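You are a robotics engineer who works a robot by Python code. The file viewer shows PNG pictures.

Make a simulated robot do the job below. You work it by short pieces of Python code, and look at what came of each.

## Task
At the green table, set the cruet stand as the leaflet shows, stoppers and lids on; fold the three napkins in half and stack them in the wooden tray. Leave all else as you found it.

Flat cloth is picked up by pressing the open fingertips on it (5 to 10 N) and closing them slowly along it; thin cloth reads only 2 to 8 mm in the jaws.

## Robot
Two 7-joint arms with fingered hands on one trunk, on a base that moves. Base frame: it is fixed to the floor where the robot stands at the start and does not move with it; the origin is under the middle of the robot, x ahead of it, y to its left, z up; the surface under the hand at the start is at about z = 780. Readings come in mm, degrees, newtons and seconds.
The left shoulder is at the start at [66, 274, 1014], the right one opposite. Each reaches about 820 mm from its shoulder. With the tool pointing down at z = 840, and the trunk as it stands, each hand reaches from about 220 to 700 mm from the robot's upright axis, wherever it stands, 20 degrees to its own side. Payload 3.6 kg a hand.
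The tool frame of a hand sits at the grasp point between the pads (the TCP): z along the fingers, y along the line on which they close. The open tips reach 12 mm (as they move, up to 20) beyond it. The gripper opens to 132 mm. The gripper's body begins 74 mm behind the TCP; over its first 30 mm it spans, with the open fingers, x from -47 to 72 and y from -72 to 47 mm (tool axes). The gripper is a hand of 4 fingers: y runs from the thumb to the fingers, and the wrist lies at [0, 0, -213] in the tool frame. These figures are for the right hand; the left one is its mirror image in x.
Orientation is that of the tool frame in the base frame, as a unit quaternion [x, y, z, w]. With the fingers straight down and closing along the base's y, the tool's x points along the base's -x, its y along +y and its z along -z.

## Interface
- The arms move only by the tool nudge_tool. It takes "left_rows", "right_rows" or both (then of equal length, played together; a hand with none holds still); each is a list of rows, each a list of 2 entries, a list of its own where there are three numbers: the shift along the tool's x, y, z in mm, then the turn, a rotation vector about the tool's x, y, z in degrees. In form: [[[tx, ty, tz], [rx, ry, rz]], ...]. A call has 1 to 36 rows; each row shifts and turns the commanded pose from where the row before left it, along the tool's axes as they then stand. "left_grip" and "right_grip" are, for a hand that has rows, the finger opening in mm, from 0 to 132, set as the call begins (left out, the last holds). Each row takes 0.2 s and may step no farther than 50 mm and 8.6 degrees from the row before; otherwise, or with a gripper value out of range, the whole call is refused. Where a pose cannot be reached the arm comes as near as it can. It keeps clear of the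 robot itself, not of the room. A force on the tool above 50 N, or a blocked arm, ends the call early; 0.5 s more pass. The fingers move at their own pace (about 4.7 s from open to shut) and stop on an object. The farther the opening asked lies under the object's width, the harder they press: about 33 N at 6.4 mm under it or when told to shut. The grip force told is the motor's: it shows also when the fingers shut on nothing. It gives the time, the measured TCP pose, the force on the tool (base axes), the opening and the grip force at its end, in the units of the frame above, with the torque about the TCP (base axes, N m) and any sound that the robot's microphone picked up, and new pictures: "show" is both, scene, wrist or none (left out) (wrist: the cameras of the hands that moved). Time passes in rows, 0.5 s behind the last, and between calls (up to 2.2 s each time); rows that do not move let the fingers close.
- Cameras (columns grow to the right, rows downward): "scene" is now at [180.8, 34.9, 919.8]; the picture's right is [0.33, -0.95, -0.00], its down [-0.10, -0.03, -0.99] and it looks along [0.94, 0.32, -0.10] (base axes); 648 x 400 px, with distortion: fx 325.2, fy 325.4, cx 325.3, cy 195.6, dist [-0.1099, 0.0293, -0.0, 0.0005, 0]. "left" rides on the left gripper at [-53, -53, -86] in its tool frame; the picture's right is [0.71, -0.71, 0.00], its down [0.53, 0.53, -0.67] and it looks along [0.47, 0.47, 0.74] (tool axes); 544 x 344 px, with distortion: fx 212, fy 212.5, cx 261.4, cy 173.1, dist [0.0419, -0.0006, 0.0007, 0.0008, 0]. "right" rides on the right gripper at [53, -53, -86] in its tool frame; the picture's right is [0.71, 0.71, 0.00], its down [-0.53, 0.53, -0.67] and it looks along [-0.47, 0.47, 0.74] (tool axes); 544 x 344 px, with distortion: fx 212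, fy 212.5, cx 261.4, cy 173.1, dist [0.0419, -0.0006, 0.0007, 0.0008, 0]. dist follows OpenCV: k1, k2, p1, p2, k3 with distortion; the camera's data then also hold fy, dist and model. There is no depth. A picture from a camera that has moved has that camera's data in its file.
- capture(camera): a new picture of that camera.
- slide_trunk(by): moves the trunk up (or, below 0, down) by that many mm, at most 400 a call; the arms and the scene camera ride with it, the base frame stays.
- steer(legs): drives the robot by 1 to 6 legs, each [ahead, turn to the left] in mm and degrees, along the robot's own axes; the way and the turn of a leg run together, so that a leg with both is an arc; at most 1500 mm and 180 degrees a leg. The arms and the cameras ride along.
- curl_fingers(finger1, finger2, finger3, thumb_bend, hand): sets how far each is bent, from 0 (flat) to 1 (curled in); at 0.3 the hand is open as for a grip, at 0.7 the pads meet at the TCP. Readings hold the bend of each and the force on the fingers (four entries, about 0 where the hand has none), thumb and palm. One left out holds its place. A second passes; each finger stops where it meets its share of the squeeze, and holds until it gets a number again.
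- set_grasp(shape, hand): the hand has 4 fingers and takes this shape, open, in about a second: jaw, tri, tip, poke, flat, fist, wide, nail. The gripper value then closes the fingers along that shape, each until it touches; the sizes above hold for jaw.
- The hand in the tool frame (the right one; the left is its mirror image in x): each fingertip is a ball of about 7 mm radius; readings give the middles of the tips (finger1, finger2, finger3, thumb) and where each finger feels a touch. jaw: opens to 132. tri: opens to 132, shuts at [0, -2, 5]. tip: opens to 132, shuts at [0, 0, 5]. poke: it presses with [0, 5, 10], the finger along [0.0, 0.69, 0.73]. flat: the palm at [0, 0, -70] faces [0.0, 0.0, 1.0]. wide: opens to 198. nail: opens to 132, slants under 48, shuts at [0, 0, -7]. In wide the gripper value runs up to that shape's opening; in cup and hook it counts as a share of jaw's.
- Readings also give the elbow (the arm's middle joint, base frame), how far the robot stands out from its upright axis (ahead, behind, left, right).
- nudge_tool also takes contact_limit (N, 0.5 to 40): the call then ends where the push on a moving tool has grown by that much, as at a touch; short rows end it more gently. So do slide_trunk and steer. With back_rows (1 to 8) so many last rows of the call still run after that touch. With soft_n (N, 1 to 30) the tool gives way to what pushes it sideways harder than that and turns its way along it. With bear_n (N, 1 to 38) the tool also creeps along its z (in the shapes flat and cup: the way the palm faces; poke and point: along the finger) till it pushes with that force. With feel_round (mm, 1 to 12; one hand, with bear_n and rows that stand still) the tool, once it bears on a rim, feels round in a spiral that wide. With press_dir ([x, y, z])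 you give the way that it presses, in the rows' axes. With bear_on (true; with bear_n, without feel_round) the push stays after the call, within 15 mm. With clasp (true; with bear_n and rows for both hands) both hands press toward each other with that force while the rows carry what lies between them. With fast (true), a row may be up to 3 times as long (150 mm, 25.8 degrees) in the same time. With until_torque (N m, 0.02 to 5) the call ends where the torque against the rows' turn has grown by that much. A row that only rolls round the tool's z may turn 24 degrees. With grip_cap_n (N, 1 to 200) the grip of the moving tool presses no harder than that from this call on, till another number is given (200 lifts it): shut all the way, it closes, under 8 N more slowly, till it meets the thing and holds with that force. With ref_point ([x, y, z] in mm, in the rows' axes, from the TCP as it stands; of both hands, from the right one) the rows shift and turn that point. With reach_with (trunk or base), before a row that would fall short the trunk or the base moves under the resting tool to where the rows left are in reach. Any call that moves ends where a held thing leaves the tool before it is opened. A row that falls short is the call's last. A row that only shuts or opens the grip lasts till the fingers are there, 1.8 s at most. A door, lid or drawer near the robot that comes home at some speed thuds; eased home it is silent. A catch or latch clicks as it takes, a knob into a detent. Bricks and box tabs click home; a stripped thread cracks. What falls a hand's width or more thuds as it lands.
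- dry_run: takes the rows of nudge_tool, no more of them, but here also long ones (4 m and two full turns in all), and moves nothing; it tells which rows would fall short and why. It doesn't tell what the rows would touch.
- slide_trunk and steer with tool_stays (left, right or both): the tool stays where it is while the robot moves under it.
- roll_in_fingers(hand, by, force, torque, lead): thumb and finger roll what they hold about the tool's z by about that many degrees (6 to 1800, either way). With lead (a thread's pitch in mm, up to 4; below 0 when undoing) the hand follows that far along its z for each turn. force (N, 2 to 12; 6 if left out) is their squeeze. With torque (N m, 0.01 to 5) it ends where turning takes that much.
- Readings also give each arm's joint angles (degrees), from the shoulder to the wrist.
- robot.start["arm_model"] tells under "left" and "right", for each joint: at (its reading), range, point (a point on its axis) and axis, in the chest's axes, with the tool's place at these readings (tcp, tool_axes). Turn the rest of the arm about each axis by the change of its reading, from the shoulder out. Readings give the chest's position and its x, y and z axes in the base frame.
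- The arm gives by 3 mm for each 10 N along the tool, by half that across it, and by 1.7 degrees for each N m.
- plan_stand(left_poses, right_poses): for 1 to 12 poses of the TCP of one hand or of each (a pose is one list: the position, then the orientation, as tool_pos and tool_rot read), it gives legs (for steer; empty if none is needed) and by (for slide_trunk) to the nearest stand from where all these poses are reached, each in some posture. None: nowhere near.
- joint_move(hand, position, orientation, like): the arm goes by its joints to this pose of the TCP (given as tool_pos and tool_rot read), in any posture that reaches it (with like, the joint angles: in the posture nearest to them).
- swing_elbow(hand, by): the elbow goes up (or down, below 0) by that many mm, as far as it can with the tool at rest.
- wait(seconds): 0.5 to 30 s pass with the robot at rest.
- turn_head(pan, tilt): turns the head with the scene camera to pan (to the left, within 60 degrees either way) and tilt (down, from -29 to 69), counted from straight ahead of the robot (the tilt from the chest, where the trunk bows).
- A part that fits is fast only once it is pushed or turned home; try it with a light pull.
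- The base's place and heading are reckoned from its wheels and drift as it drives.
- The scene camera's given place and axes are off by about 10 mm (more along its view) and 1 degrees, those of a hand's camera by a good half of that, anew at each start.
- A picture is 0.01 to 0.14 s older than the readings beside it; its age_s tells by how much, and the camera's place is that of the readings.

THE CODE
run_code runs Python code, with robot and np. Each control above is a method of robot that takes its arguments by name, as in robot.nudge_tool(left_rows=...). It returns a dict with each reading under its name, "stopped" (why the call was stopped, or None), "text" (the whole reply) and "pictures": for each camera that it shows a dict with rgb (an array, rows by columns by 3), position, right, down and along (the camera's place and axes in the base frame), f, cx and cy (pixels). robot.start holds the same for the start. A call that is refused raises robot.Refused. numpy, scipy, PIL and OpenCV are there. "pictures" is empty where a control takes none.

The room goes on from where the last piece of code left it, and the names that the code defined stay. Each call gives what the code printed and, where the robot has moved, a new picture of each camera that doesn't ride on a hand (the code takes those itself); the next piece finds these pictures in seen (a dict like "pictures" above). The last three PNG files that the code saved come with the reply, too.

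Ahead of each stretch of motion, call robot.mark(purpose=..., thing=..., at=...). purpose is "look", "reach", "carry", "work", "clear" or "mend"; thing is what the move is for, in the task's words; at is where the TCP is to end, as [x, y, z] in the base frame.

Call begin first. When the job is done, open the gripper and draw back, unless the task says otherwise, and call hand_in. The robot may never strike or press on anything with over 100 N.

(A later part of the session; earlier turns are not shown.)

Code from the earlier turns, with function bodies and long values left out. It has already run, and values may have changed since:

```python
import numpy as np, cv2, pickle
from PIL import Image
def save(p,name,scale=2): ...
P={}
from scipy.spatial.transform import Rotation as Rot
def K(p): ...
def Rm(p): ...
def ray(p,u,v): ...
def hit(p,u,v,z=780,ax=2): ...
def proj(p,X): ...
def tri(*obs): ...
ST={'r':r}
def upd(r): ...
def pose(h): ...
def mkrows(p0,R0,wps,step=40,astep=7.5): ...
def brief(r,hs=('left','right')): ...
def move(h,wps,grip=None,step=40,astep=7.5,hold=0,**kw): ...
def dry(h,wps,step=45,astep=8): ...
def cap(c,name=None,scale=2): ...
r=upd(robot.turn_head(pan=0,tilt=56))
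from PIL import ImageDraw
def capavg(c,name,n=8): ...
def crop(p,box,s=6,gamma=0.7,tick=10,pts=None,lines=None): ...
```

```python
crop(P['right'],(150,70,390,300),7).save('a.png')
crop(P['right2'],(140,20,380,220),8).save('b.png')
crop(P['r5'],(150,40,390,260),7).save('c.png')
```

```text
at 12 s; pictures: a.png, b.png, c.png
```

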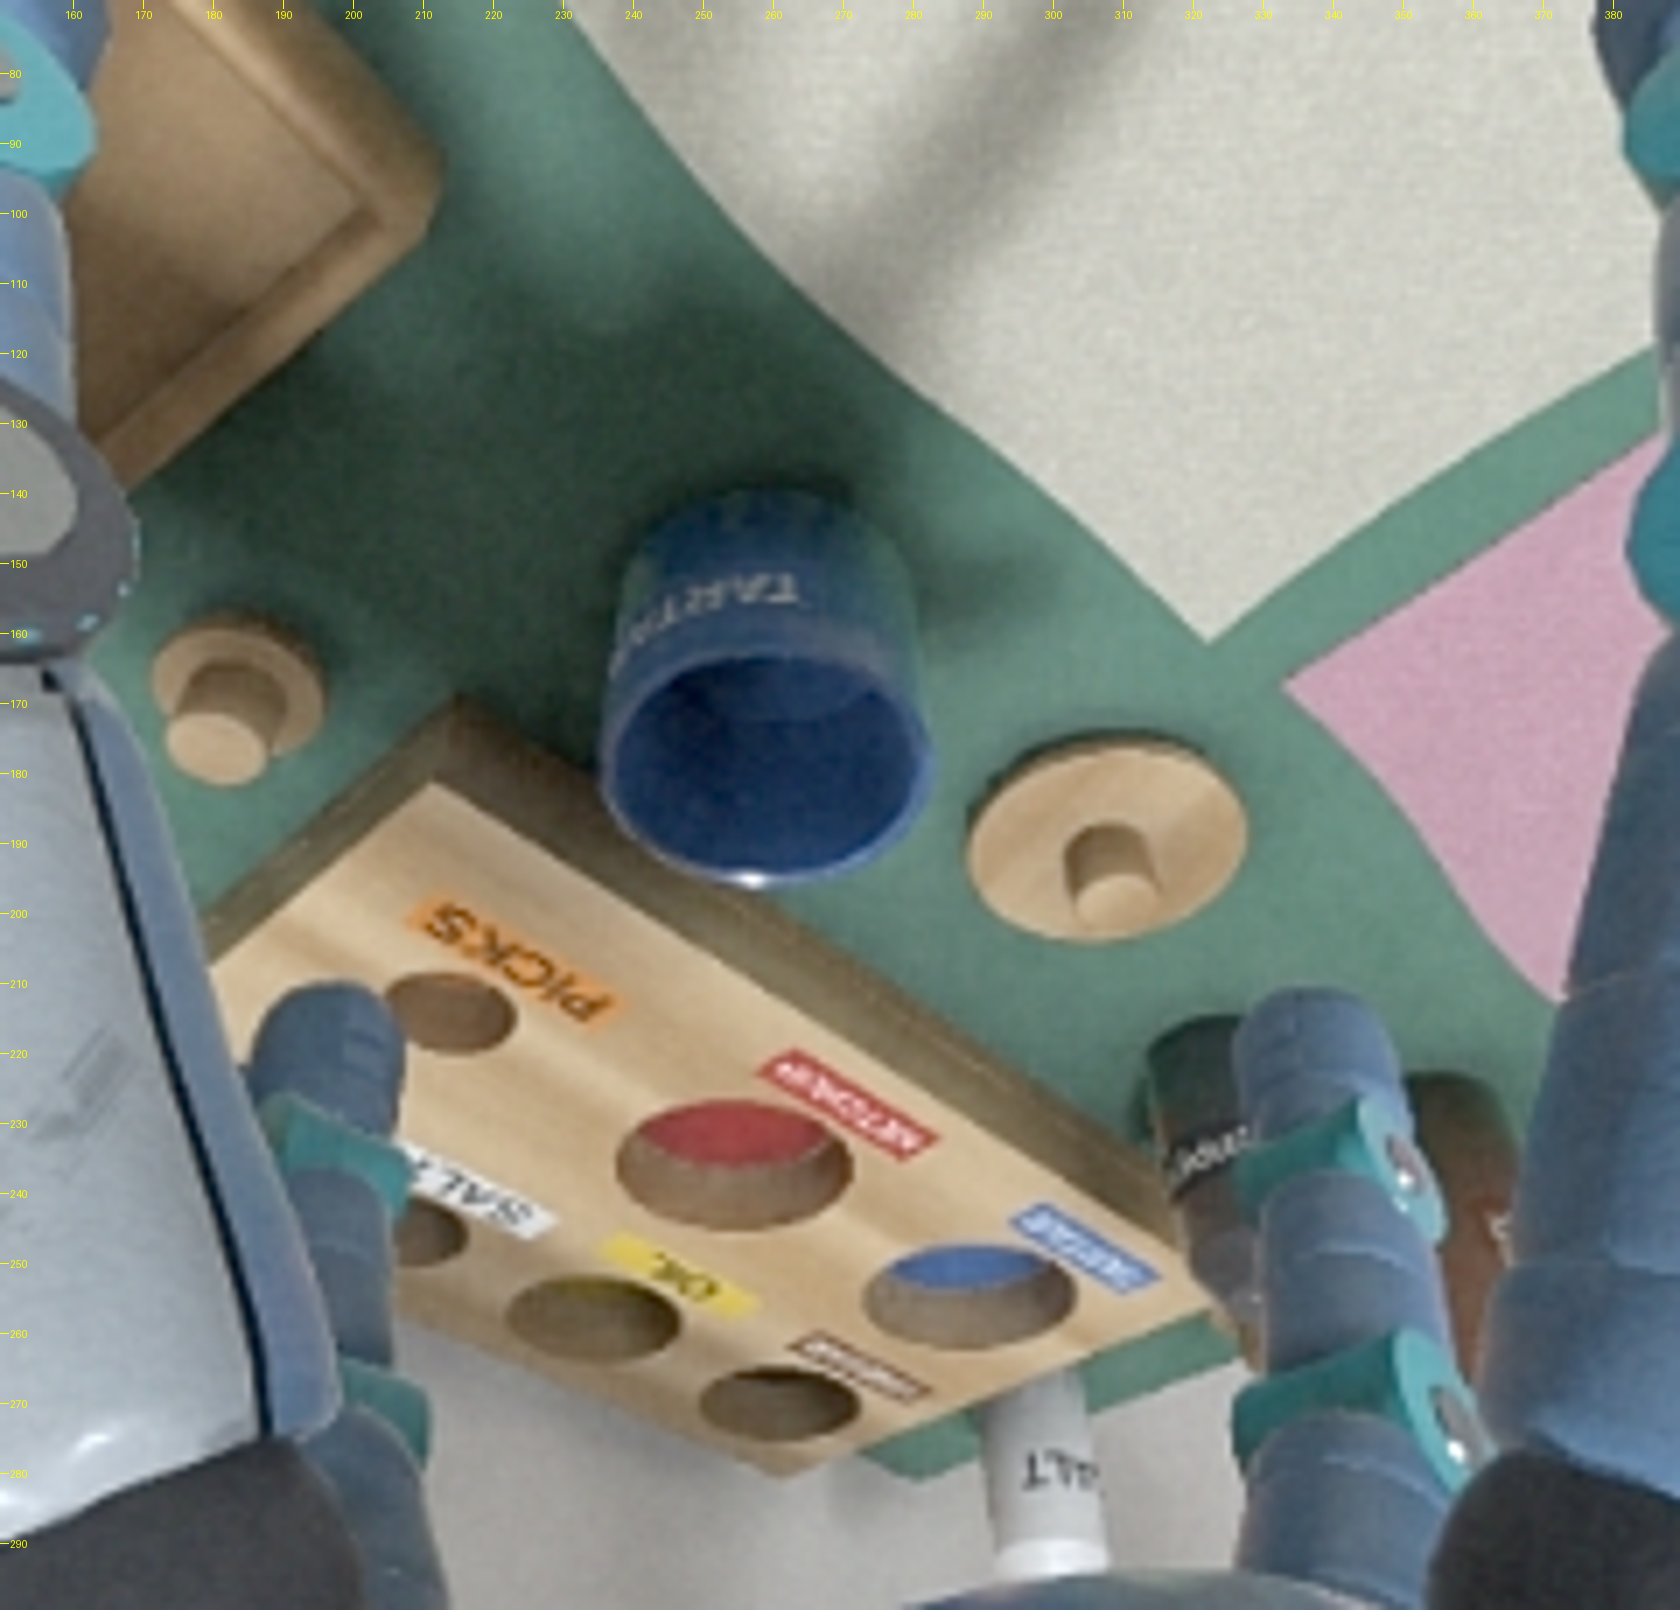

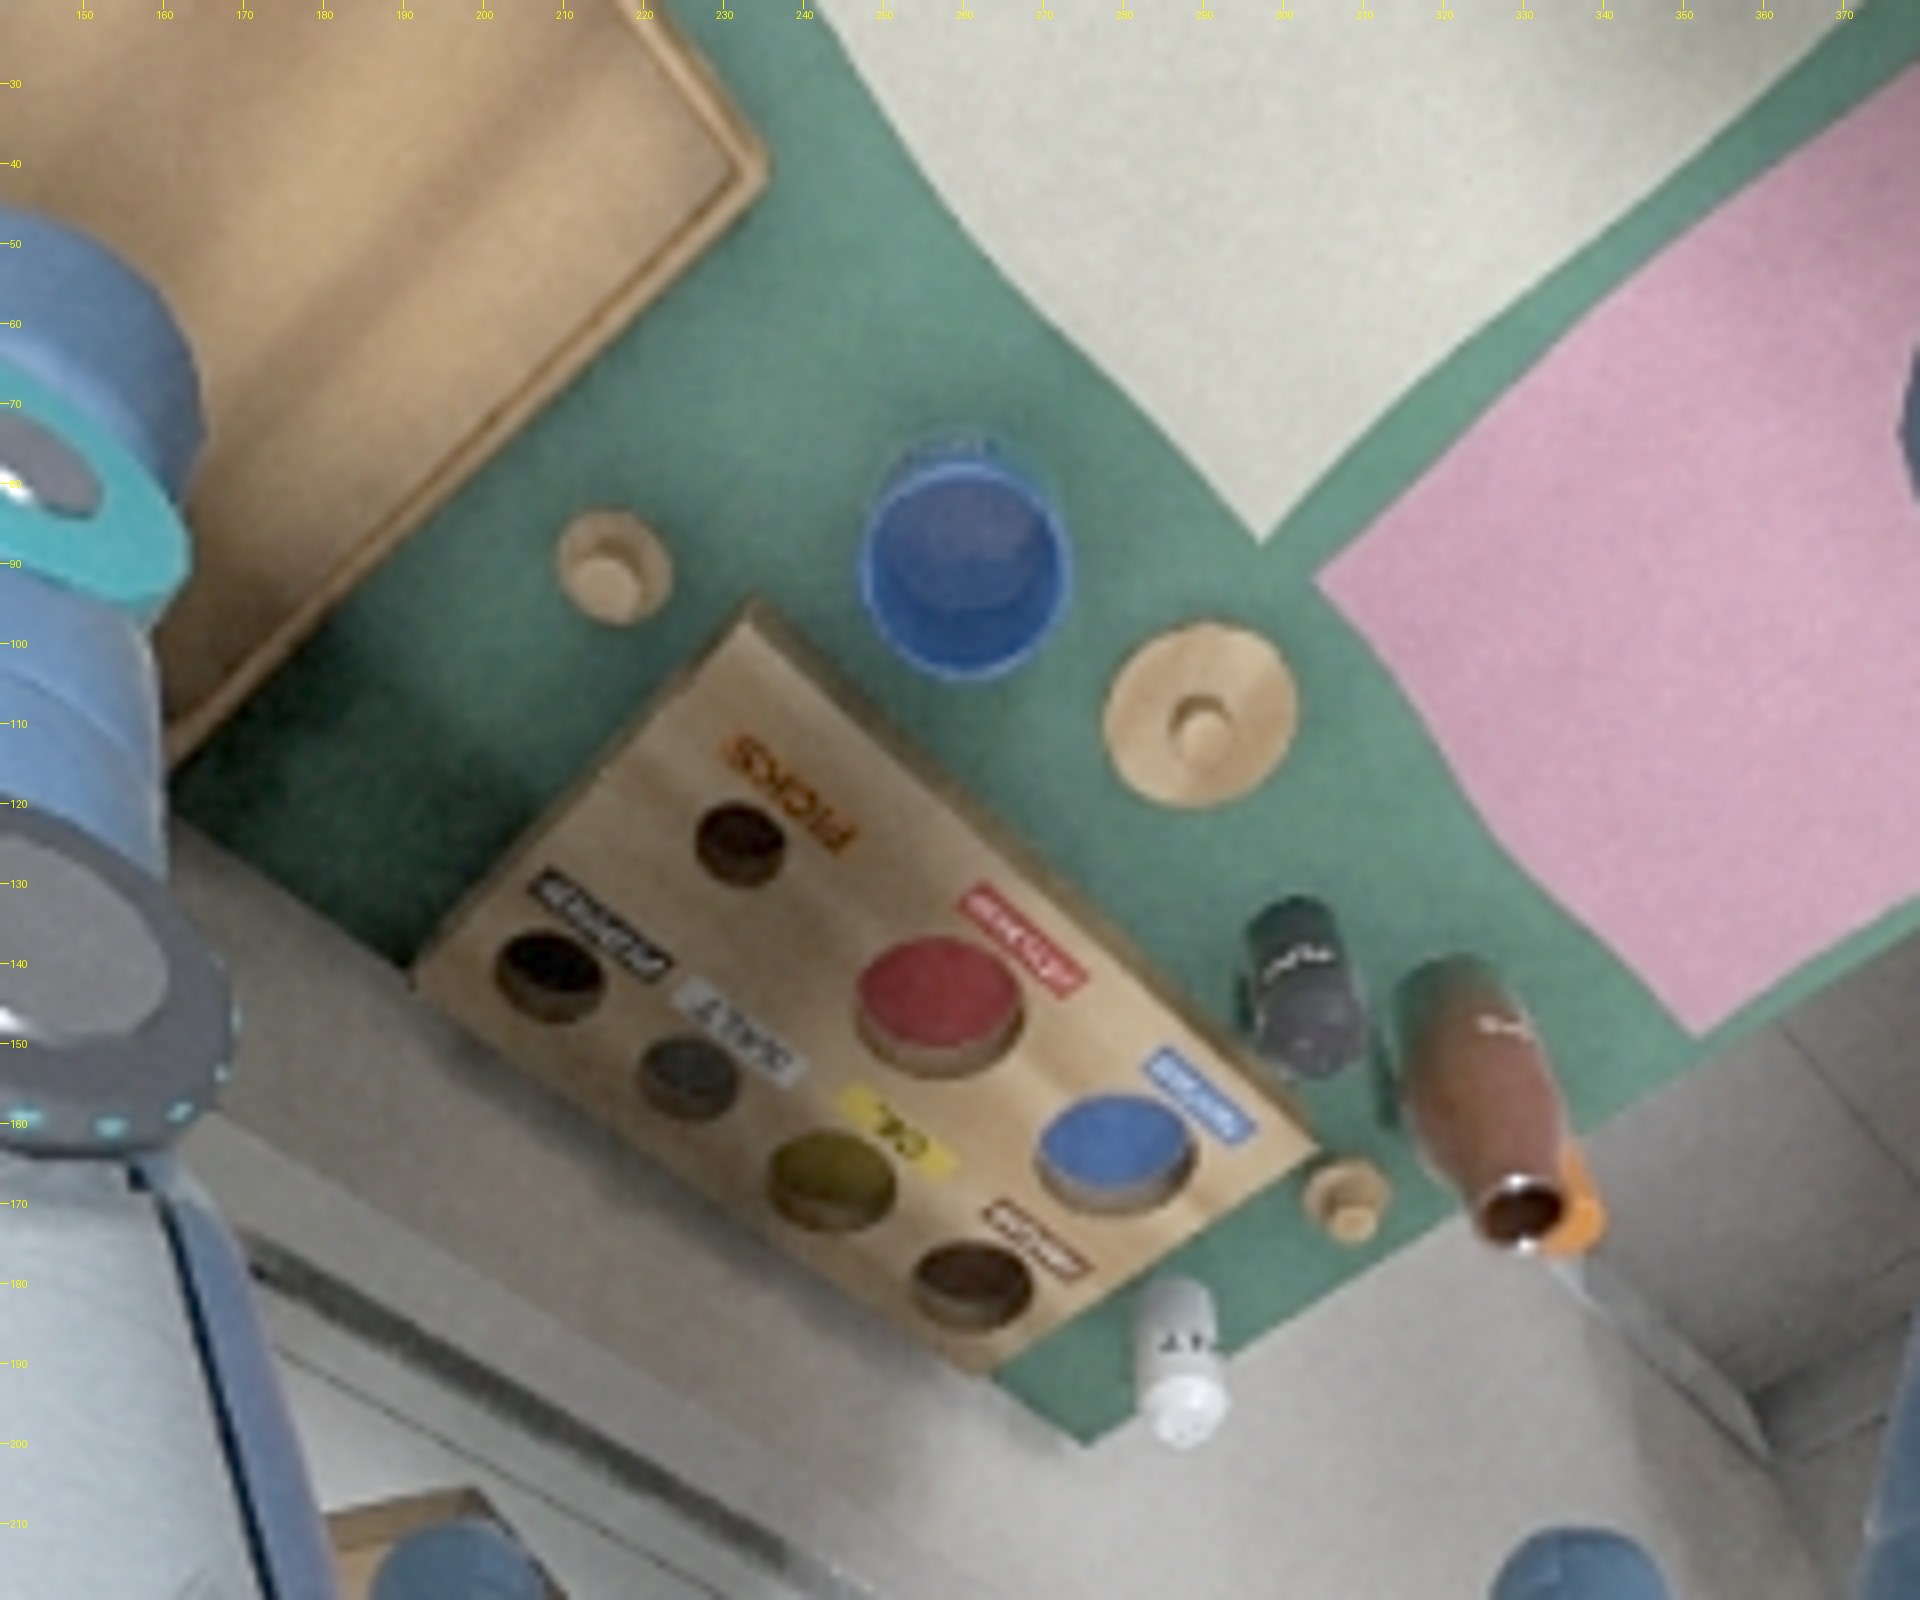

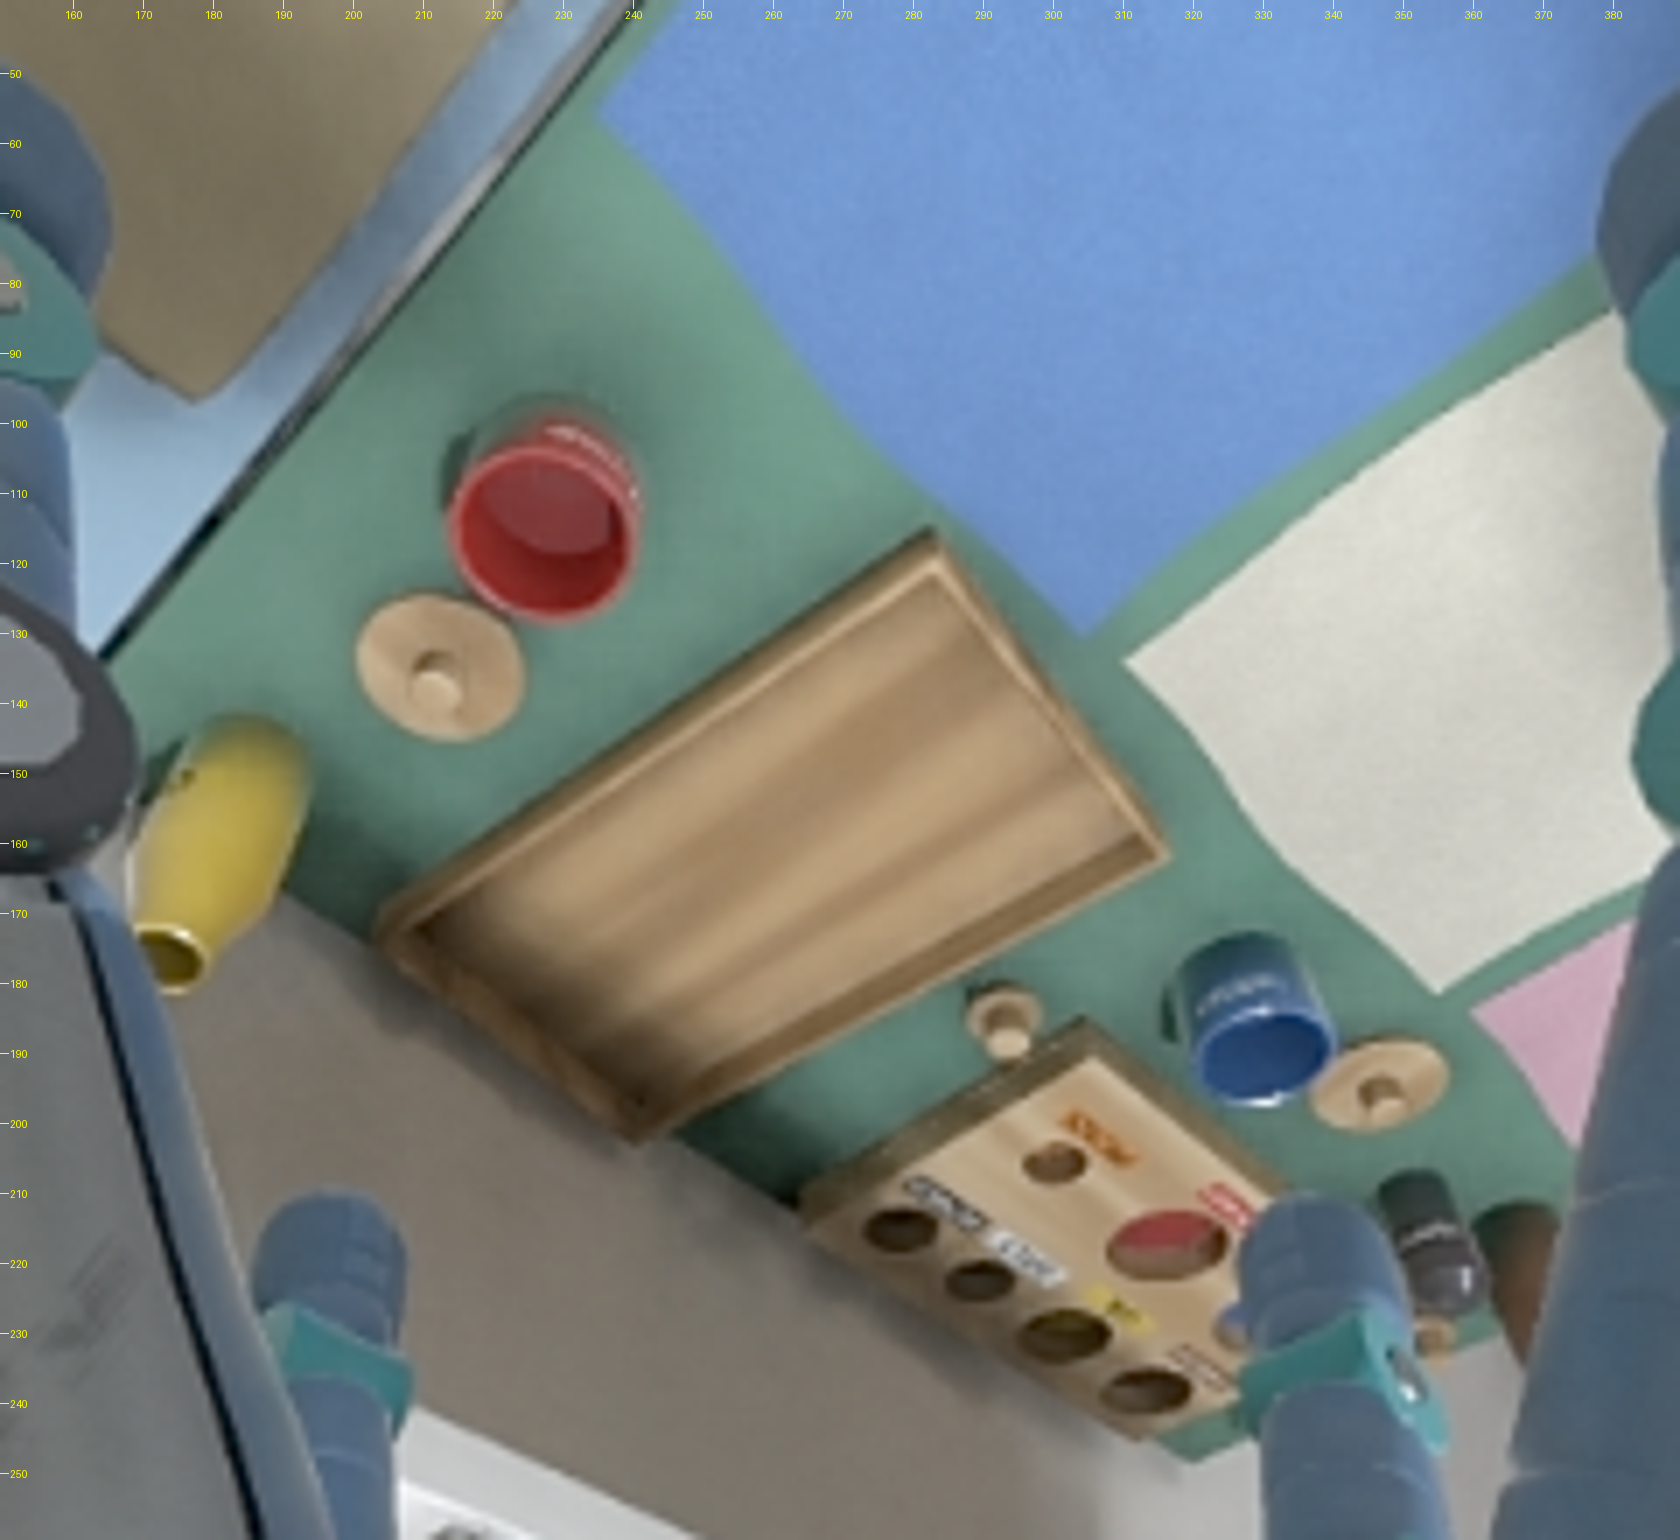

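```python
from scipy.optimize import least_squares
OBS=[]
def add(view,o,s,d):
    for k,(U,V) in d.items(): OBS.append((view,k,(U+.5)/s-.5+o[0],(V+.5)/s-.5+o[1]))
add('s5',(30,30),6,dict(pFL=(146,1061),pFR=(1202,1100),wFL=(1298,1086),sNL=(606,572),sNR=(1797,582),sFL=(838,133),sFR=(1806,131),sNRb=(1794,664),hV=(933,209),hO=(1202,206),hS=(1455,204),hP=(1679,207),hT=(875,414),hK=(1240,412),hI=(1609,413),lid1=(1187,829),tar=(1638,729),vin=(264,473),pik=(160,626),pep=(738,567),sal=(528,158),st2=(480,527)))
add('s5',(328,10),6,dict(wFR=(678,1244),bFL=(770,1225),bFR=(1803,1257),st1=(160,635),lid2=(1257,598),ket=(1508,790),oil=(1390,82),tNL=(328,1035),tNR=(1143,1123),tFL=(360,250),tFR=(932,311)))
add('scene',(50,160),6,dict(pFL=(125,852),pFR=(1468,1250),wFL=(1649,1276),sNL=(984,556),sFL=(1398,392),hV=(1474,431),hO=(1762,460),hK=(1772,571),lid1=(1582,852),vin=(709,131),pep=(1127,427),sal=(1106,268),pik=(515,378)))
add('scene',(328,160),6,dict(hS=(386,487),hP=(661,514),hI=(583,620),sFR=(808,488),st1=(1108,728),tar=(683,772),tFL=(1250,523)))
add('s1',(0,140),4,dict(wFR=(1041,822),bFL=(1136,768),bFR=(1890,519),st1=(344,496),lid2=(1309,339),ket=(1516,321),oil=(1232,74),sNR=(135,568),sNRb=(153,703),sFR=(246,363),tNR=(1415,543),tFR=(1030,293),tFL=(583,329),tNL=(545,703)))
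add('right',(150,70),7,dict(wFL=(1209,643),pFR=(1283,686),sNR=(433,782),sNRb=(458,690),sFL=(785,1479),hI=(451,1013),hK=(734,1165),hT=(969,1296),hO=(594,1319),hV=(780,1403),st1=(217,749),lid1=(1115,901),tar=(767,765),TFL=(918,1480)))
add('right2',(140,20),8,dict(wFL=(1261,545),pFR=(1314,578),pFL=(1699,1038),sNR=(748,620),sNL=(1320,1151),sFL=(975,1380),sFR=(410,985),hI=(740,845),hK=(940,1006),hT=(1116,1154),hP=(551,977),hS=(688,1078),hO=(832,1181),hV=(972,1286),st1=(609,588),lid1=(1205,735),tar=(965,572),vin=(1521,1214),st2=(1354,1224),TFL=(1087,1447),sal=(1184,1424),pep=(1316,1045)))
add('r5',(150,40),7,dict(bFR=(595,113),bFL=(1086,638),wFR=(1123,661),wFL=(1438,994),pFR=(1471,1013),ket=(544,534),lid2=(436,691),oil=(170,960),st1=(1008,1042),tar=(1264,1057),lid1=(1386,1105),hI=(1054,1162),hK=(1166,1245),hP=(900,1230),hS=(980,1280),hO=(1063,1335),hV=(1145,1391),sNR=(1091,1056),tNR=(937,555),tNL=(1170,855),tFL=(636,1146),tFR=(378,935),TFL=(1195,1463)))
add('left',(0,0),2,dict(pFL=(418,193),pNL=(627,375),pik=(296,116)))
add('left2',(0,0),2,dict(pFL=(464,92),pNL=(591,233),pik=(415,33)))
add('right2',(0,0),2,dict(pNL=(894,185)))
add('r5',(0,0),2,dict(pNL=(944,371)))
def corr(p,m,e=None):
    # m: mount error (cam frame) t(3) r(3 deg); e: world error of this view
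    R=Rm(p).T;q=dict(p)
    pos=np.array(p['position'])+R@m[:3];R=R@Rot.from_rotvec(np.radians(m[3:6])).as_matrix()
    if e is not None:
        pos=pos+e[:3];R=Rot.from_rotvec(np.radians(e[3:6])).as_matrix()@R
    q['position']=pos;q['right'],q['down'],q['along']=R.T;return q
def fproj(p,X):
    c=(np.atleast_2d(X)-p['position'])@np.array([p['right'],p['down'],p['along']]).T
    x,y=c[:,0]/c[:,2],c[:,1]/c[:,2];k1,k2,p1,p2,k3=p['dist'];r2=x*x+y*y;f=1+k1*r2+k2*r2*r2
    return np.c_[p['f']*(x*f+2*p1*x*y+p2*(r2+2*x*x))+p['cx'],p['fy']*(y*f+p1*(r2+2*y*y)+2*p2*x*y)+p['cy']]
cams=['scene','left','right']
def BA(OBS,FIX=[]):
    views=sorted({o[0] for o in OBS}|{o[0] for o in FIX});names=sorted({o[1] for o in OBS})
    X0=np.array([tri(*[(P[v],u,w) for v,k,u,w in OBS if k==n])[0] for n in names])
    def un(x):
        M=dict(zip(cams,x[:18].reshape(3,6)));E=dict(zip(views,x[18:18+6*len(views)].reshape(-1,6)));return M,E,dict(zip(names,x[18+6*len(views):].reshape(-1,3)))
    def f(x):
        M,E,X=un(x);C={v:corr(P[v],M[P[v]['cam']],E[v]) for v in views};r=[]
        for v,k,u,w in OBS: r+=list((fproj(C[v],X[k])[0]-[u,w])/(0.8 if k[0]=='t' and k!='tar' or v[0]=='l' or k=='pNL' else 0.4))
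        for v,Xf,u,w,s in FIX: r+=list((fproj(C[v],Xf)[0]-[u,w])/s)
        for c in cams: r+=list(M[c]/(np.array([7,7,10,.8,.8,.8])*(1 if c=='scene' else .55)))
        for v in views: r+=list(E[v]/(np.array([.3,.3,.3,.05,.05,.05]) if v[0]=='s' else np.array([2,2,2,.25,.25,.25])))
        zs=np.array([X[k][2] for k in ['pFL','pFR','wFL','wFR','bFL','bFR','pNL']]);r+=list((zs-zs.mean())/.5)
        zs=np.array([X[k][2] for k in ['sNL','sNR','sFL','sFR','hV','hO','hS','hP','hT','hK','hI']]);r+=list((zs-zs.mean())/.3)
        return np.array(r)
    s=least_squares(f,np.r_[np.zeros(18+6*len(views)),X0.ravel()],loss='soft_l1')
    M,E,X=un(s.x);print('cost',s.cost,len(s.fun));print(M);print(E)
    res=s.fun[:2*len(OBS)].reshape(-1,2)
    for o,q in zip(OBS,res):
        if np.linalg.norm(q)>2.5:print('out',o[:2],q)
    print('fix',s.fun[2*len(OBS):2*len(OBS)+2*len(FIX)])
    for k in X:print(k,X[k])
    return M,E,X
M,E,X=BA(OBS)
```

```text
cost 38.18546523132853 352
{'scene': array([-4.99, -3.64,  7.41, -0.26, -0.02, -1.06]), 'left': array([ 1.56, -0.22,  5.25,  0.32,  0.1 , -0.06]), 'right': array([-0.91, -1.44, -2.08,  0.08,  0.02, -0.16])}
{'left': array([-0.92, -0.2 , -0.19, -0.08,  0.04,  0.04]), 'left2': array([ 0.36,  0.13, -0.23,  0.01, -0.09, -0.01]), 'r5': array([ 0.74, -0.64, -0.46, -0.3 , -0.14,  0.04]), 'right': array([ 0.02, -0.58, -0.52,  0.08,  0.1 ,  0.03]), 'right2': array([-0.95,  0.72,  1.01,  0.08,  0.03, -0.03]), 's1': array([ 0.01,  0.02,  0.04, -0.01, -0.  , -0.02]), 's5': array([-0.01,  0.01, -0.01,  0.01, -0.01,  0.01]), 'scene': array([ 0.02, -0.01, -0.02, -0.  ,  0.02,  0.  ])}
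fix []
TFL [709.76 388.88 778.35]
bFL [ 376.41 -165.32  780.9 ]
bFR [ 371.3  -413.25  780.12]
hI [561.88  49.52 808.5 ]
hK [561.43 144.44 808.38]
hO [652.8  172.65 808.52]
hP [652.58  35.25 808.47]
hS [652.96  99.36 808.55]
hT [561.72 242.44 808.48]
hV [653.19 252.73 808.52]
ket [ 467.74 -348.6   828.8 ]
lid1 [425.74 133.22 805.94]
lid2 [ 557.47 -332.05  806.48]
oil [ 653.26 -356.55  900.03]
pFL [376.51 376.49 780.13]
pFR [372.01 126.44 780.92]
pNL [124.02 380.81 780.3 ]
pep [459.85 228.39 850.81]
pik [444.73 357.07 850.59]
sFL [693.4  294.99 808.54]
sFR [691.64   0.18 808.51]
sNL [503.69 295.52 808.56]
sNR [501.55   0.77 808.54]
sNRb [502.75   1.4  778.35]
sal [616.52 342.07 851.54]
st1 [522.73 -35.75 811.  ]
st2 [515.19 332.29 812.94]
tFL [ 702.25 -104.29  806.16]
tFR [ 678.78 -274.55  808.06]
tNL [407.2  -69.46 805.86]
tNR [ 386.97 -241.04  806.33]
tar [436.47  33.56 828.07]
vin [436.61 296.79 899.5 ]
wFL [376.47 106.04 780.09]
wFR [ 371.58 -143.9   779.95]
at 12 s; pictures: none, as the robot has not moved
```

```python
def C(v): return corr(P[v],M[P[v]['cam']],E.get(v))
def tips(st,h):
    return np.array(st[h+'_tool_pos'])+Rot.from_quat(st[h+'_tool_rot']).apply(np.array(st[h+'_fingertips']))
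def ballc(p,c,r):
    d=c-p['position'];d/=np.linalg.norm(d);a=np.cross(d,[0.1,0.2,1]);a/=np.linalg.norm(a);b=np.cross(d,a);t=np.linspace(0,2*np.pi,30)
    return fproj(p,c+r*(np.outer(np.cos(t),a)+np.outer(np.sin(t),b)))
st0=robot.start
p=C('scene');L=[ballc(p,c,7) for h in('left','right') for c in tips(st0,h) if (c-p['position'])@p['along']>30]
crop(p,(0,0,648,200),3,lines=L,tick=20).save('a.png')
st3=dict(st0);st3['right_tool_pos']=[354.1,-42.4,1243.0];st3['right_tool_rot']=[0.001,1.0,-0.004,0.002]
p=C('s3');L=[ballc(p,c,7) for c in tips(st3,'right')]
crop(p,(190,150,530,300),5,lines=L).save('b.png')
p=C('right');L=[ballc(p,c,7) for c in tips(st0,'right')]
im1=crop(p,(80,20,470,260),3,lines=L,tick=20)
p=C('left');L=[ballc(p,c,7) for c in tips(st0,'left')]
im2=crop(p,(20,10,470,260),3,lines=L,tick=20)
def vcat(*ims):
    o=Image.new('RGB',(max(i.width for i in ims),sum(i.height for i in ims)));y=0
    for i in ims:o.paste(i,(0,y));y+=i.height
    return o
def hcat(*ims):
    o=Image.new('RGB',(sum(i.width for i in ims),max(i.height for i in ims)));y=0
    for i in ims:o.paste(i,(y,0));y+=i.width
    return o
vcat(im1,im2).save('c.png')
# shelf corners
print('shelf R top',tri((C('s3'),1795/3,947/3),(C('s2'),711/2,432/2)))
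print('shelf R bot',tri((C('s3'),1795/3,990/3),(C('s2'),711/2,456/2)))
print('shelf L top',tri((C('s3'),292/3,967/3),(C('right2'),593/2,494/2)))
print('bracket L',[hit(C('scene'),u/2,v/2,710,0) for u,v in((775,135),(775,72),(703,77))])
print('bracket R',[hit(C('s1'),u/2,v/2,710,0) for u,v in((503,108),(503,50))])
```

```text
shelf R top (array([ 499.23, -339.47, 1135.76]), [array([ 0.1, -0.2]), array([-0.1,  0.2])])
shelf R bot (array([ 501.49, -342.2 , 1118.62]), [array([ 0., -0.]), array([-0.,  0.])])
shelf L top (array([ 495.47,  183.12, 1139.48]), [array([-1.1, -1.4]), array([-0.5, -0.9])])
bracket L [array([ 710.  ,  122.81, 1070.97]), array([ 710.  ,  123.87, 1120.66]), array([ 710.  ,  182.45, 1122.03])]
bracket R [array([ 710.  , -277.79, 1073.31]), array([ 710.  , -277.34, 1121.24])]
at 12 s; pictures: a.png, b.png, c.png
```

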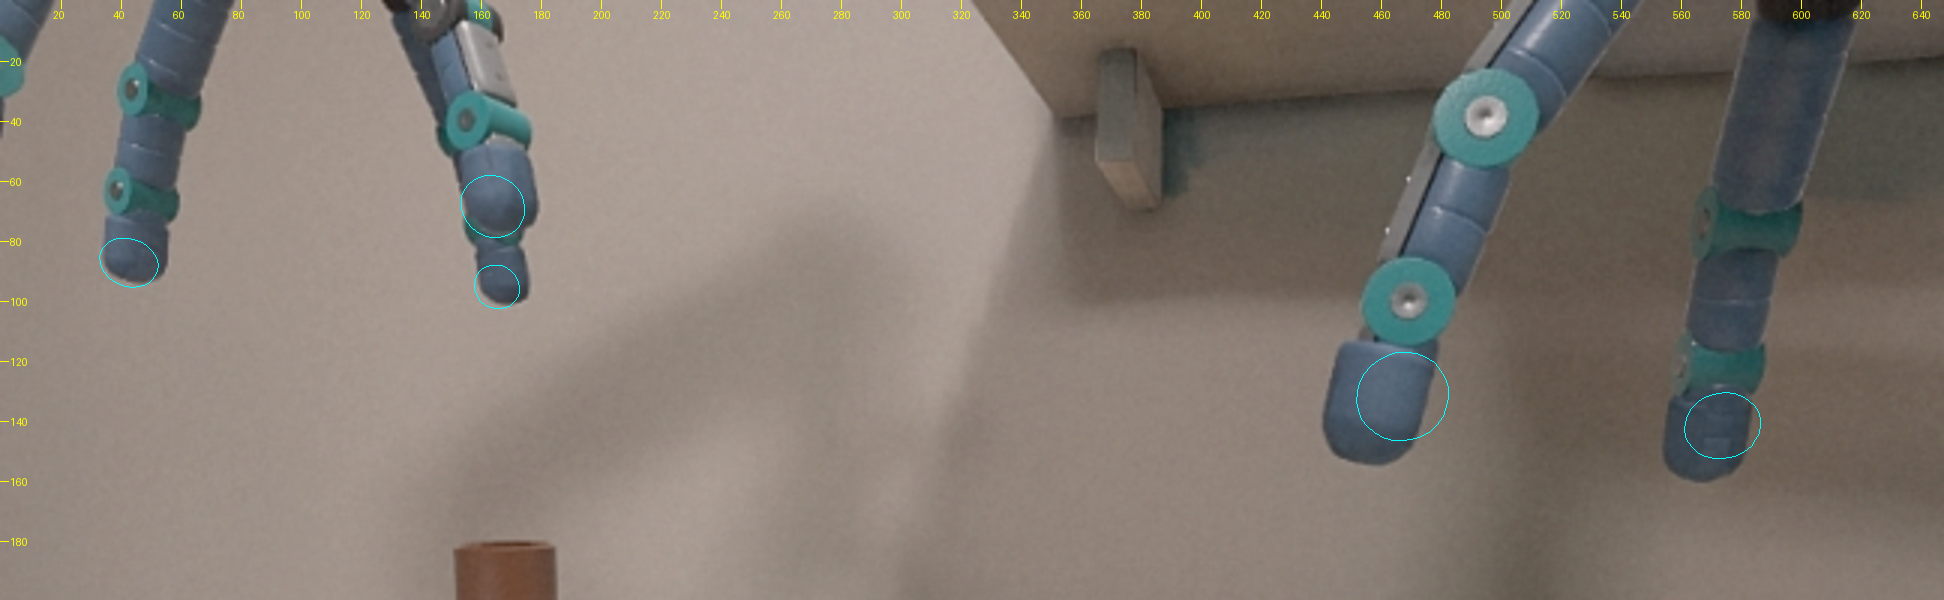

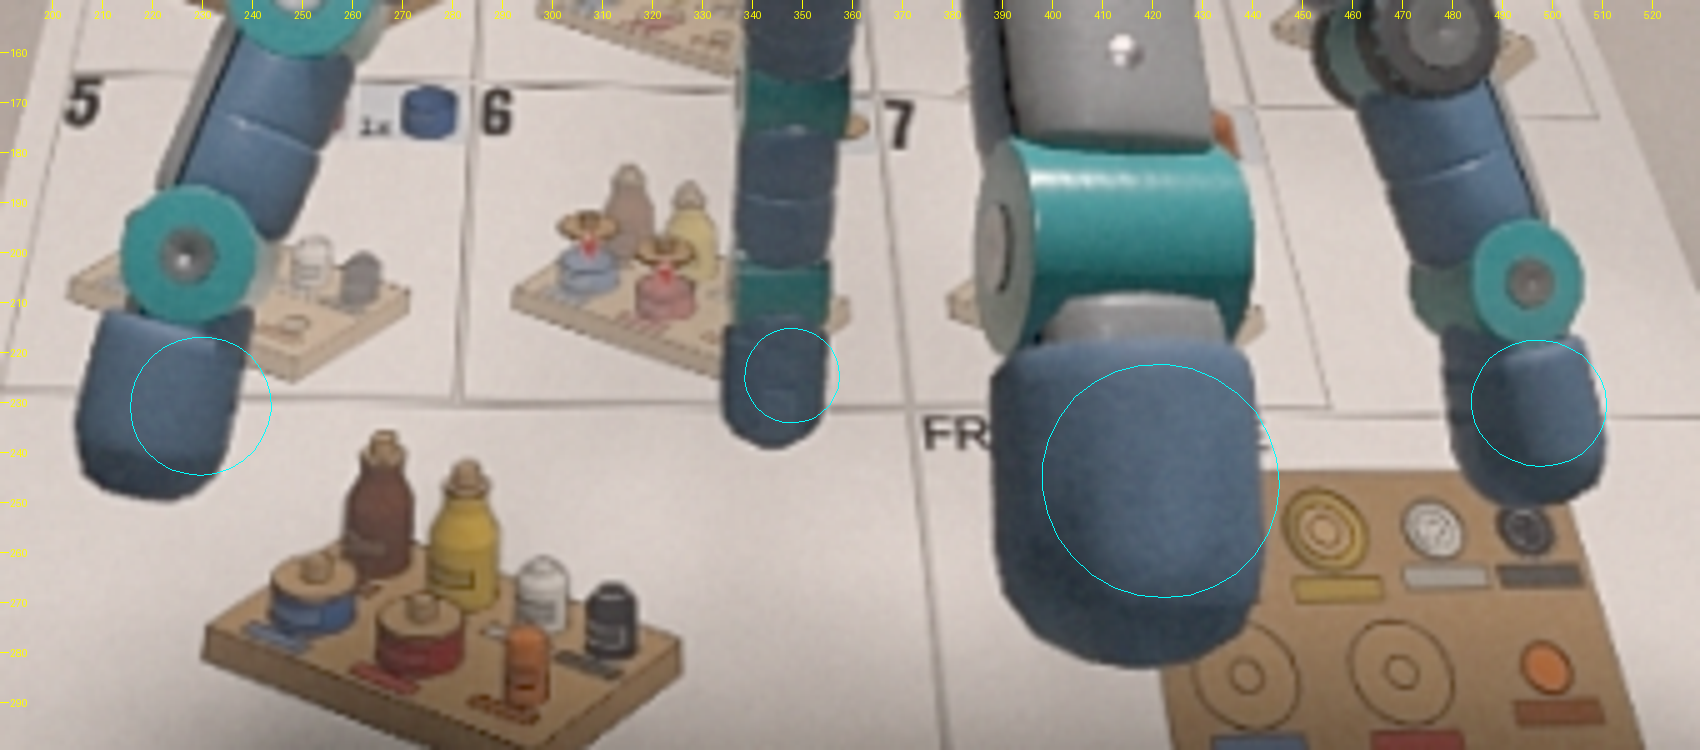

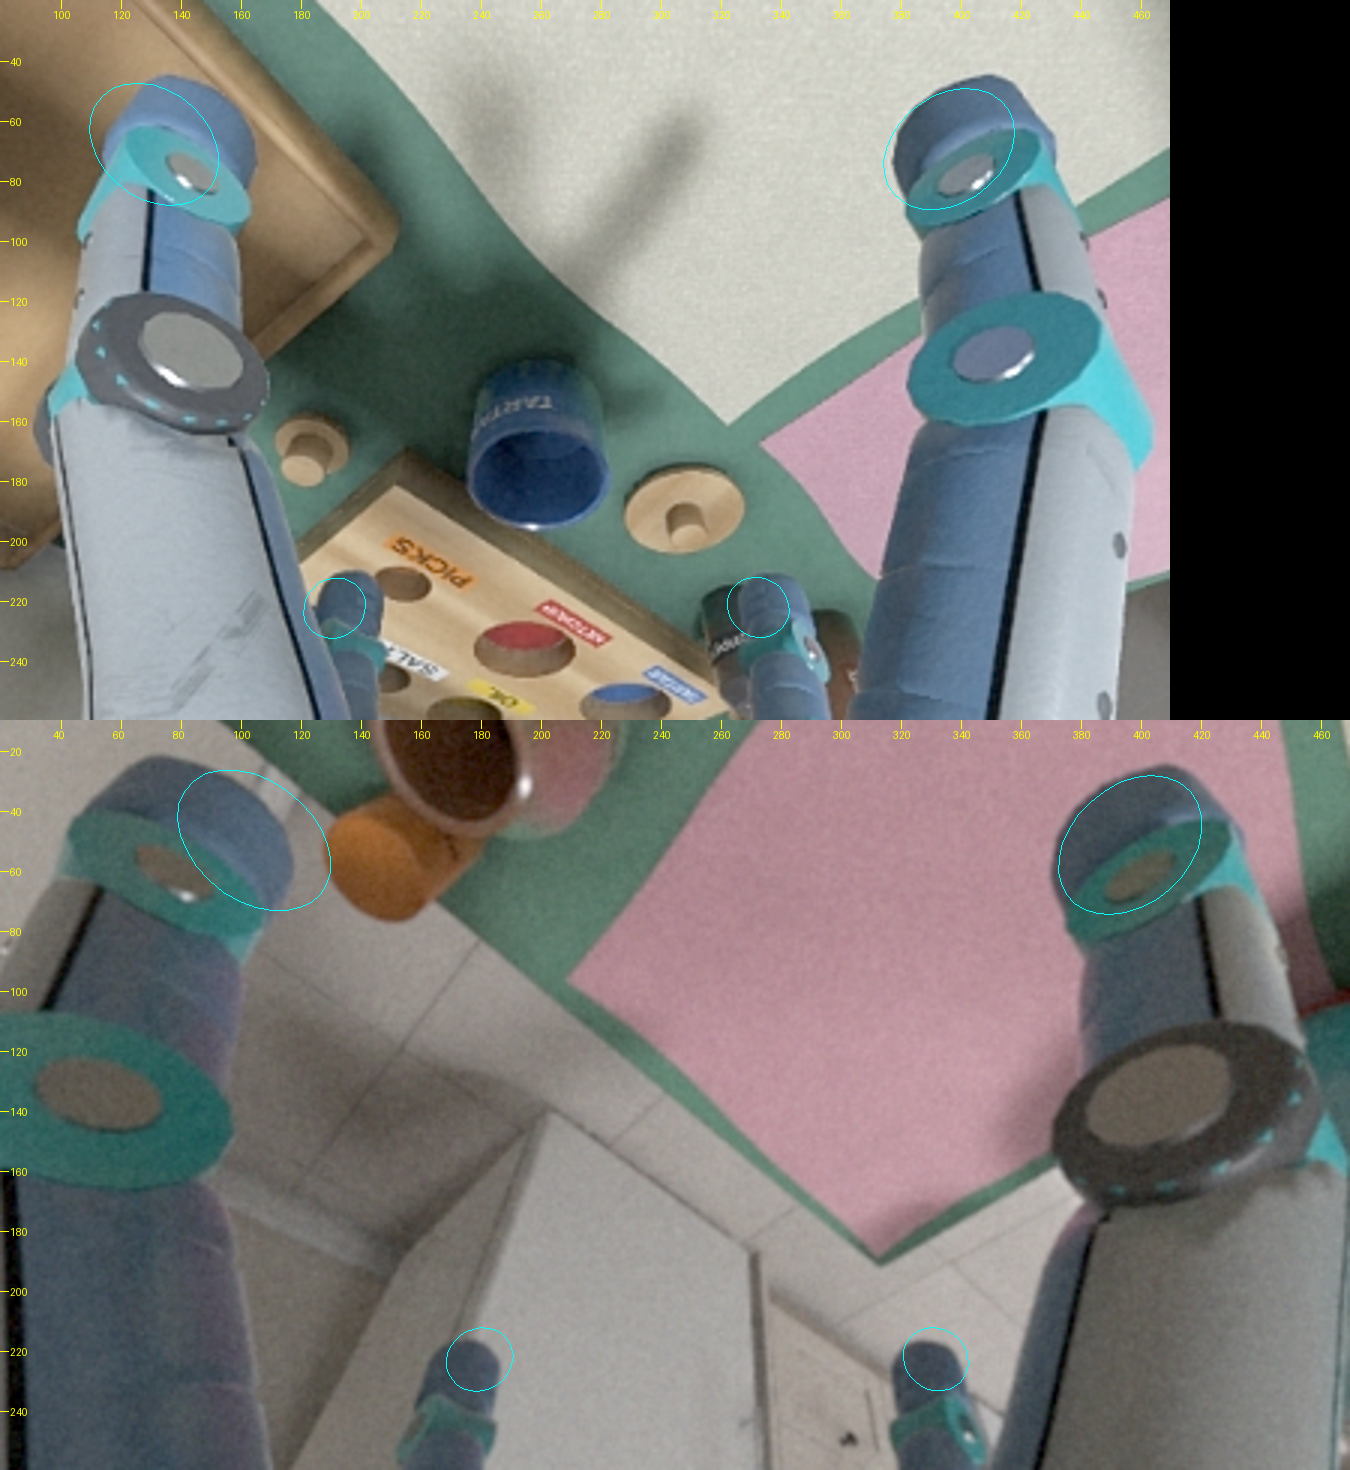

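```python
TIPO=[] # (view, armview, hand, state, idx, u, v, sigma)
def nearest_tip(view,st,h,u,v):
    q=fproj(C(view),tips(st,h));return int(np.argmin(np.linalg.norm(q-[u,v],axis=1)))
def addtip(view,av,h,st,o,s,pts,sg):
    for (U,V),g in zip(pts,sg):
        u,v=(U+.5)/s-.5+o[0],(V+.5)/s-.5+o[1];TIPO.append((view,av,h,st,nearest_tip(view,st,h,u,v),u,v,g))
addtip('scene','right','right',st0,(0,0),3,[(1375,418),(1704,447)],[2,1.5])
addtip('scene','left','left',st0,(0,0),3,[(136,259),(502,201),(504,282)],[1.2,1.5,1.2])
addtip('s3','right2','right',st3,(190,150),5,[(158,431),(775,401),(1127,551),(1530,443)],[2,1.2,3,2])
addtip('right','right','right',st0,(80,20),3,[(176,139),(972,138),(352,602),(774,603)],[3,3,1,1])
addtip('left','left','left',st0,(20,10),3,[(205,108),(1137,118),(465,651),(924,651)],[3,3,1,1])
def BA2():
    views=sorted({o[0] for o in OBS}|{o[0] for o in TIPO});names=sorted({o[1] for o in OBS})
    X0=np.array([X[n] if n in X else tri(*[(C(v),u,w) for v,k,u,w in OBS if k==n])[0] for n in names])
    def un(x):
        M=dict(zip(cams,x[:18].reshape(3,6)));E=dict(zip(views,x[18:18+6*len(views)].reshape(-1,6)));return M,E,dict(zip(names,x[18+6*len(views):].reshape(-1,3)))
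    TP=[tips(st,h)[i] for v,av,h,st,i,u,w,g in TIPO]
    def f(x):
        M,E,X=un(x);Cc={v:corr(P[v],M[P[v]['cam']],E[v]) for v in views};r=[]
        for v,k,u,w in OBS: r+=list((fproj(Cc[v],X[k])[0]-[u,w])/(0.8 if k[0]=='t' and k!='tar' or v[0]=='l' or k=='pNL' else 0.4))
        for (v,av,h,st,i,u,w,g),T in zip(TIPO,TP):
            o=P[av]['position'];Tt=o+E[av][:3]+Rot.from_rotvec(np.radians(E[av][3:])).apply(T-o)
            r+=list((fproj(Cc[v],Tt)[0]-[u,w])/g)
        for c in cams: r+=list(M[c]/(np.array([7,7,10,.8,.8,.8])*(1 if c=='scene' else .55)))
        for v in views: r+=list(E[v]/(np.array([.3,.3,.3,.05,.05,.05]) if v[0]=='s' else np.array([2,2,2,.25,.25,.25])))
        zs=np.array([X[k][2] for k in ['pFL','pFR','wFL','wFR','bFL','bFR','pNL']]);r+=list((zs-zs.mean())/.5)
        zs=np.array([X[k][2] for k in ['sNL','sNR','sFL','sFR','hV','hO','hS','hP','hT','hK','hI']]);r+=list((zs-zs.mean())/.3)
        return np.array(r)
    s=least_squares(f,np.r_[np.zeros(18+6*len(views)),X0.ravel()],loss='soft_l1')
    M_,E_,X_=un(s.x);print('cost',s.cost,len(s.fun));print(M_);print(E_)
    print('tips',s.fun[2*len(OBS):2*len(OBS)+2*len(TIPO)])
    for k in X_:print(k,X_[k])
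    return M_,E_,X_
M,E,X=BA2()
```

```text
cost 54.65488330967804 392
{'scene': array([-4.4 , -4.98,  7.36, -0.37, -0.03, -1.07]), 'left': array([ 4.84, -1.53, 10.17,  0.28,  0.04, -0.17]), 'right': array([-4.57, -1.02, -2.76,  0.04, -0.01, -0.14])}
{'left': array([ 2.08, -1.03,  2.47, -0.  ,  0.02,  0.01]), 'left2': array([ 1.49, -0.32,  0.06, -0.04, -0.23, -0.05]), 'r5': array([-0.43,  1.64, -1.56, -0.25, -0.01,  0.16]), 'right': array([-1.48,  2.21, -2.45,  0.17,  0.14,  0.12]), 'right2': array([-3.14,  2.17, -2.31,  0.22,  0.07,  0.02]), 's1': array([ 0.12,  0.06,  0.05, -0.01, -0.01, -0.  ]), 's3': array([ 0.02, -0.02,  0.08, -0.  , -0.01, -0.  ]), 's5': array([-0.09,  0.02, -0.05,  0.  ,  0.  ,  0.  ]), 'scene': array([-0.03, -0.13, -0.02, -0.  ,  0.01, -0.  ])}
tips [ 1.   -0.25  0.72 -1.06  0.1  -0.23 -0.36  0.14 -0.54  0.17  0.49  0.65
 -0.19 -0.42  0.03 -0.52 -0.05 -0.54  1.41  0.34 -0.2   0.77 -0.09 -0.07
 -0.71 -0.47  0.44  0.49 -0.52  0.18 -0.71 -0.47  2.71 -0.22]
TFL [708.42 387.5  779.24]
bFL [ 376.26 -165.63  781.77]
bFR [ 371.12 -413.15  781.03]
hI [560.71  48.83 809.49]
hK [560.31 143.43 809.34]
hO [651.1  171.48 809.47]
hP [650.94  34.6  809.43]
hS [651.33  98.48 809.5 ]
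hT [560.65 241.05 809.43]
hV [651.57 251.28 809.47]
ket [ 467.47 -348.57  829.47]
lid1 [425.41 132.35 806.92]
lid2 [ 556.92 -331.9   807.09]
oil [ 652.58 -356.27  900.31]
pFL [376.17 375.06 781.14]
pFR [372.02 125.71 781.82]
pNL [124.86 379.32 781.2 ]
pep [459.31 227.16 851.75]
pik [443.68 355.04 851.72]
sFL [691.49 293.32 809.47]
sFR [689.58  -0.22 809.49]
sNL [502.89 294.13 809.52]
sNR [500.68   0.42 809.55]
sNRb [501.78   1.09 779.55]
sal [615.46 340.55 852.15]
st1 [521.41 -36.03 812.23]
st2 [514.54 330.93 813.7 ]
tFL [ 700.62 -104.42  807.01]
tFR [ 677.8  -274.35  808.56]
tNL [406.94 -69.75 806.82]
tNR [ 386.83 -241.28  807.15]
tar [435.93  32.87 829.2 ]
vin [436.13 295.34 900.32]
wFL [376.49 105.32 781.01]
wFR [ 371.41 -144.21  780.86]
at 12 s; pictures: none, as the robot has not moved
```

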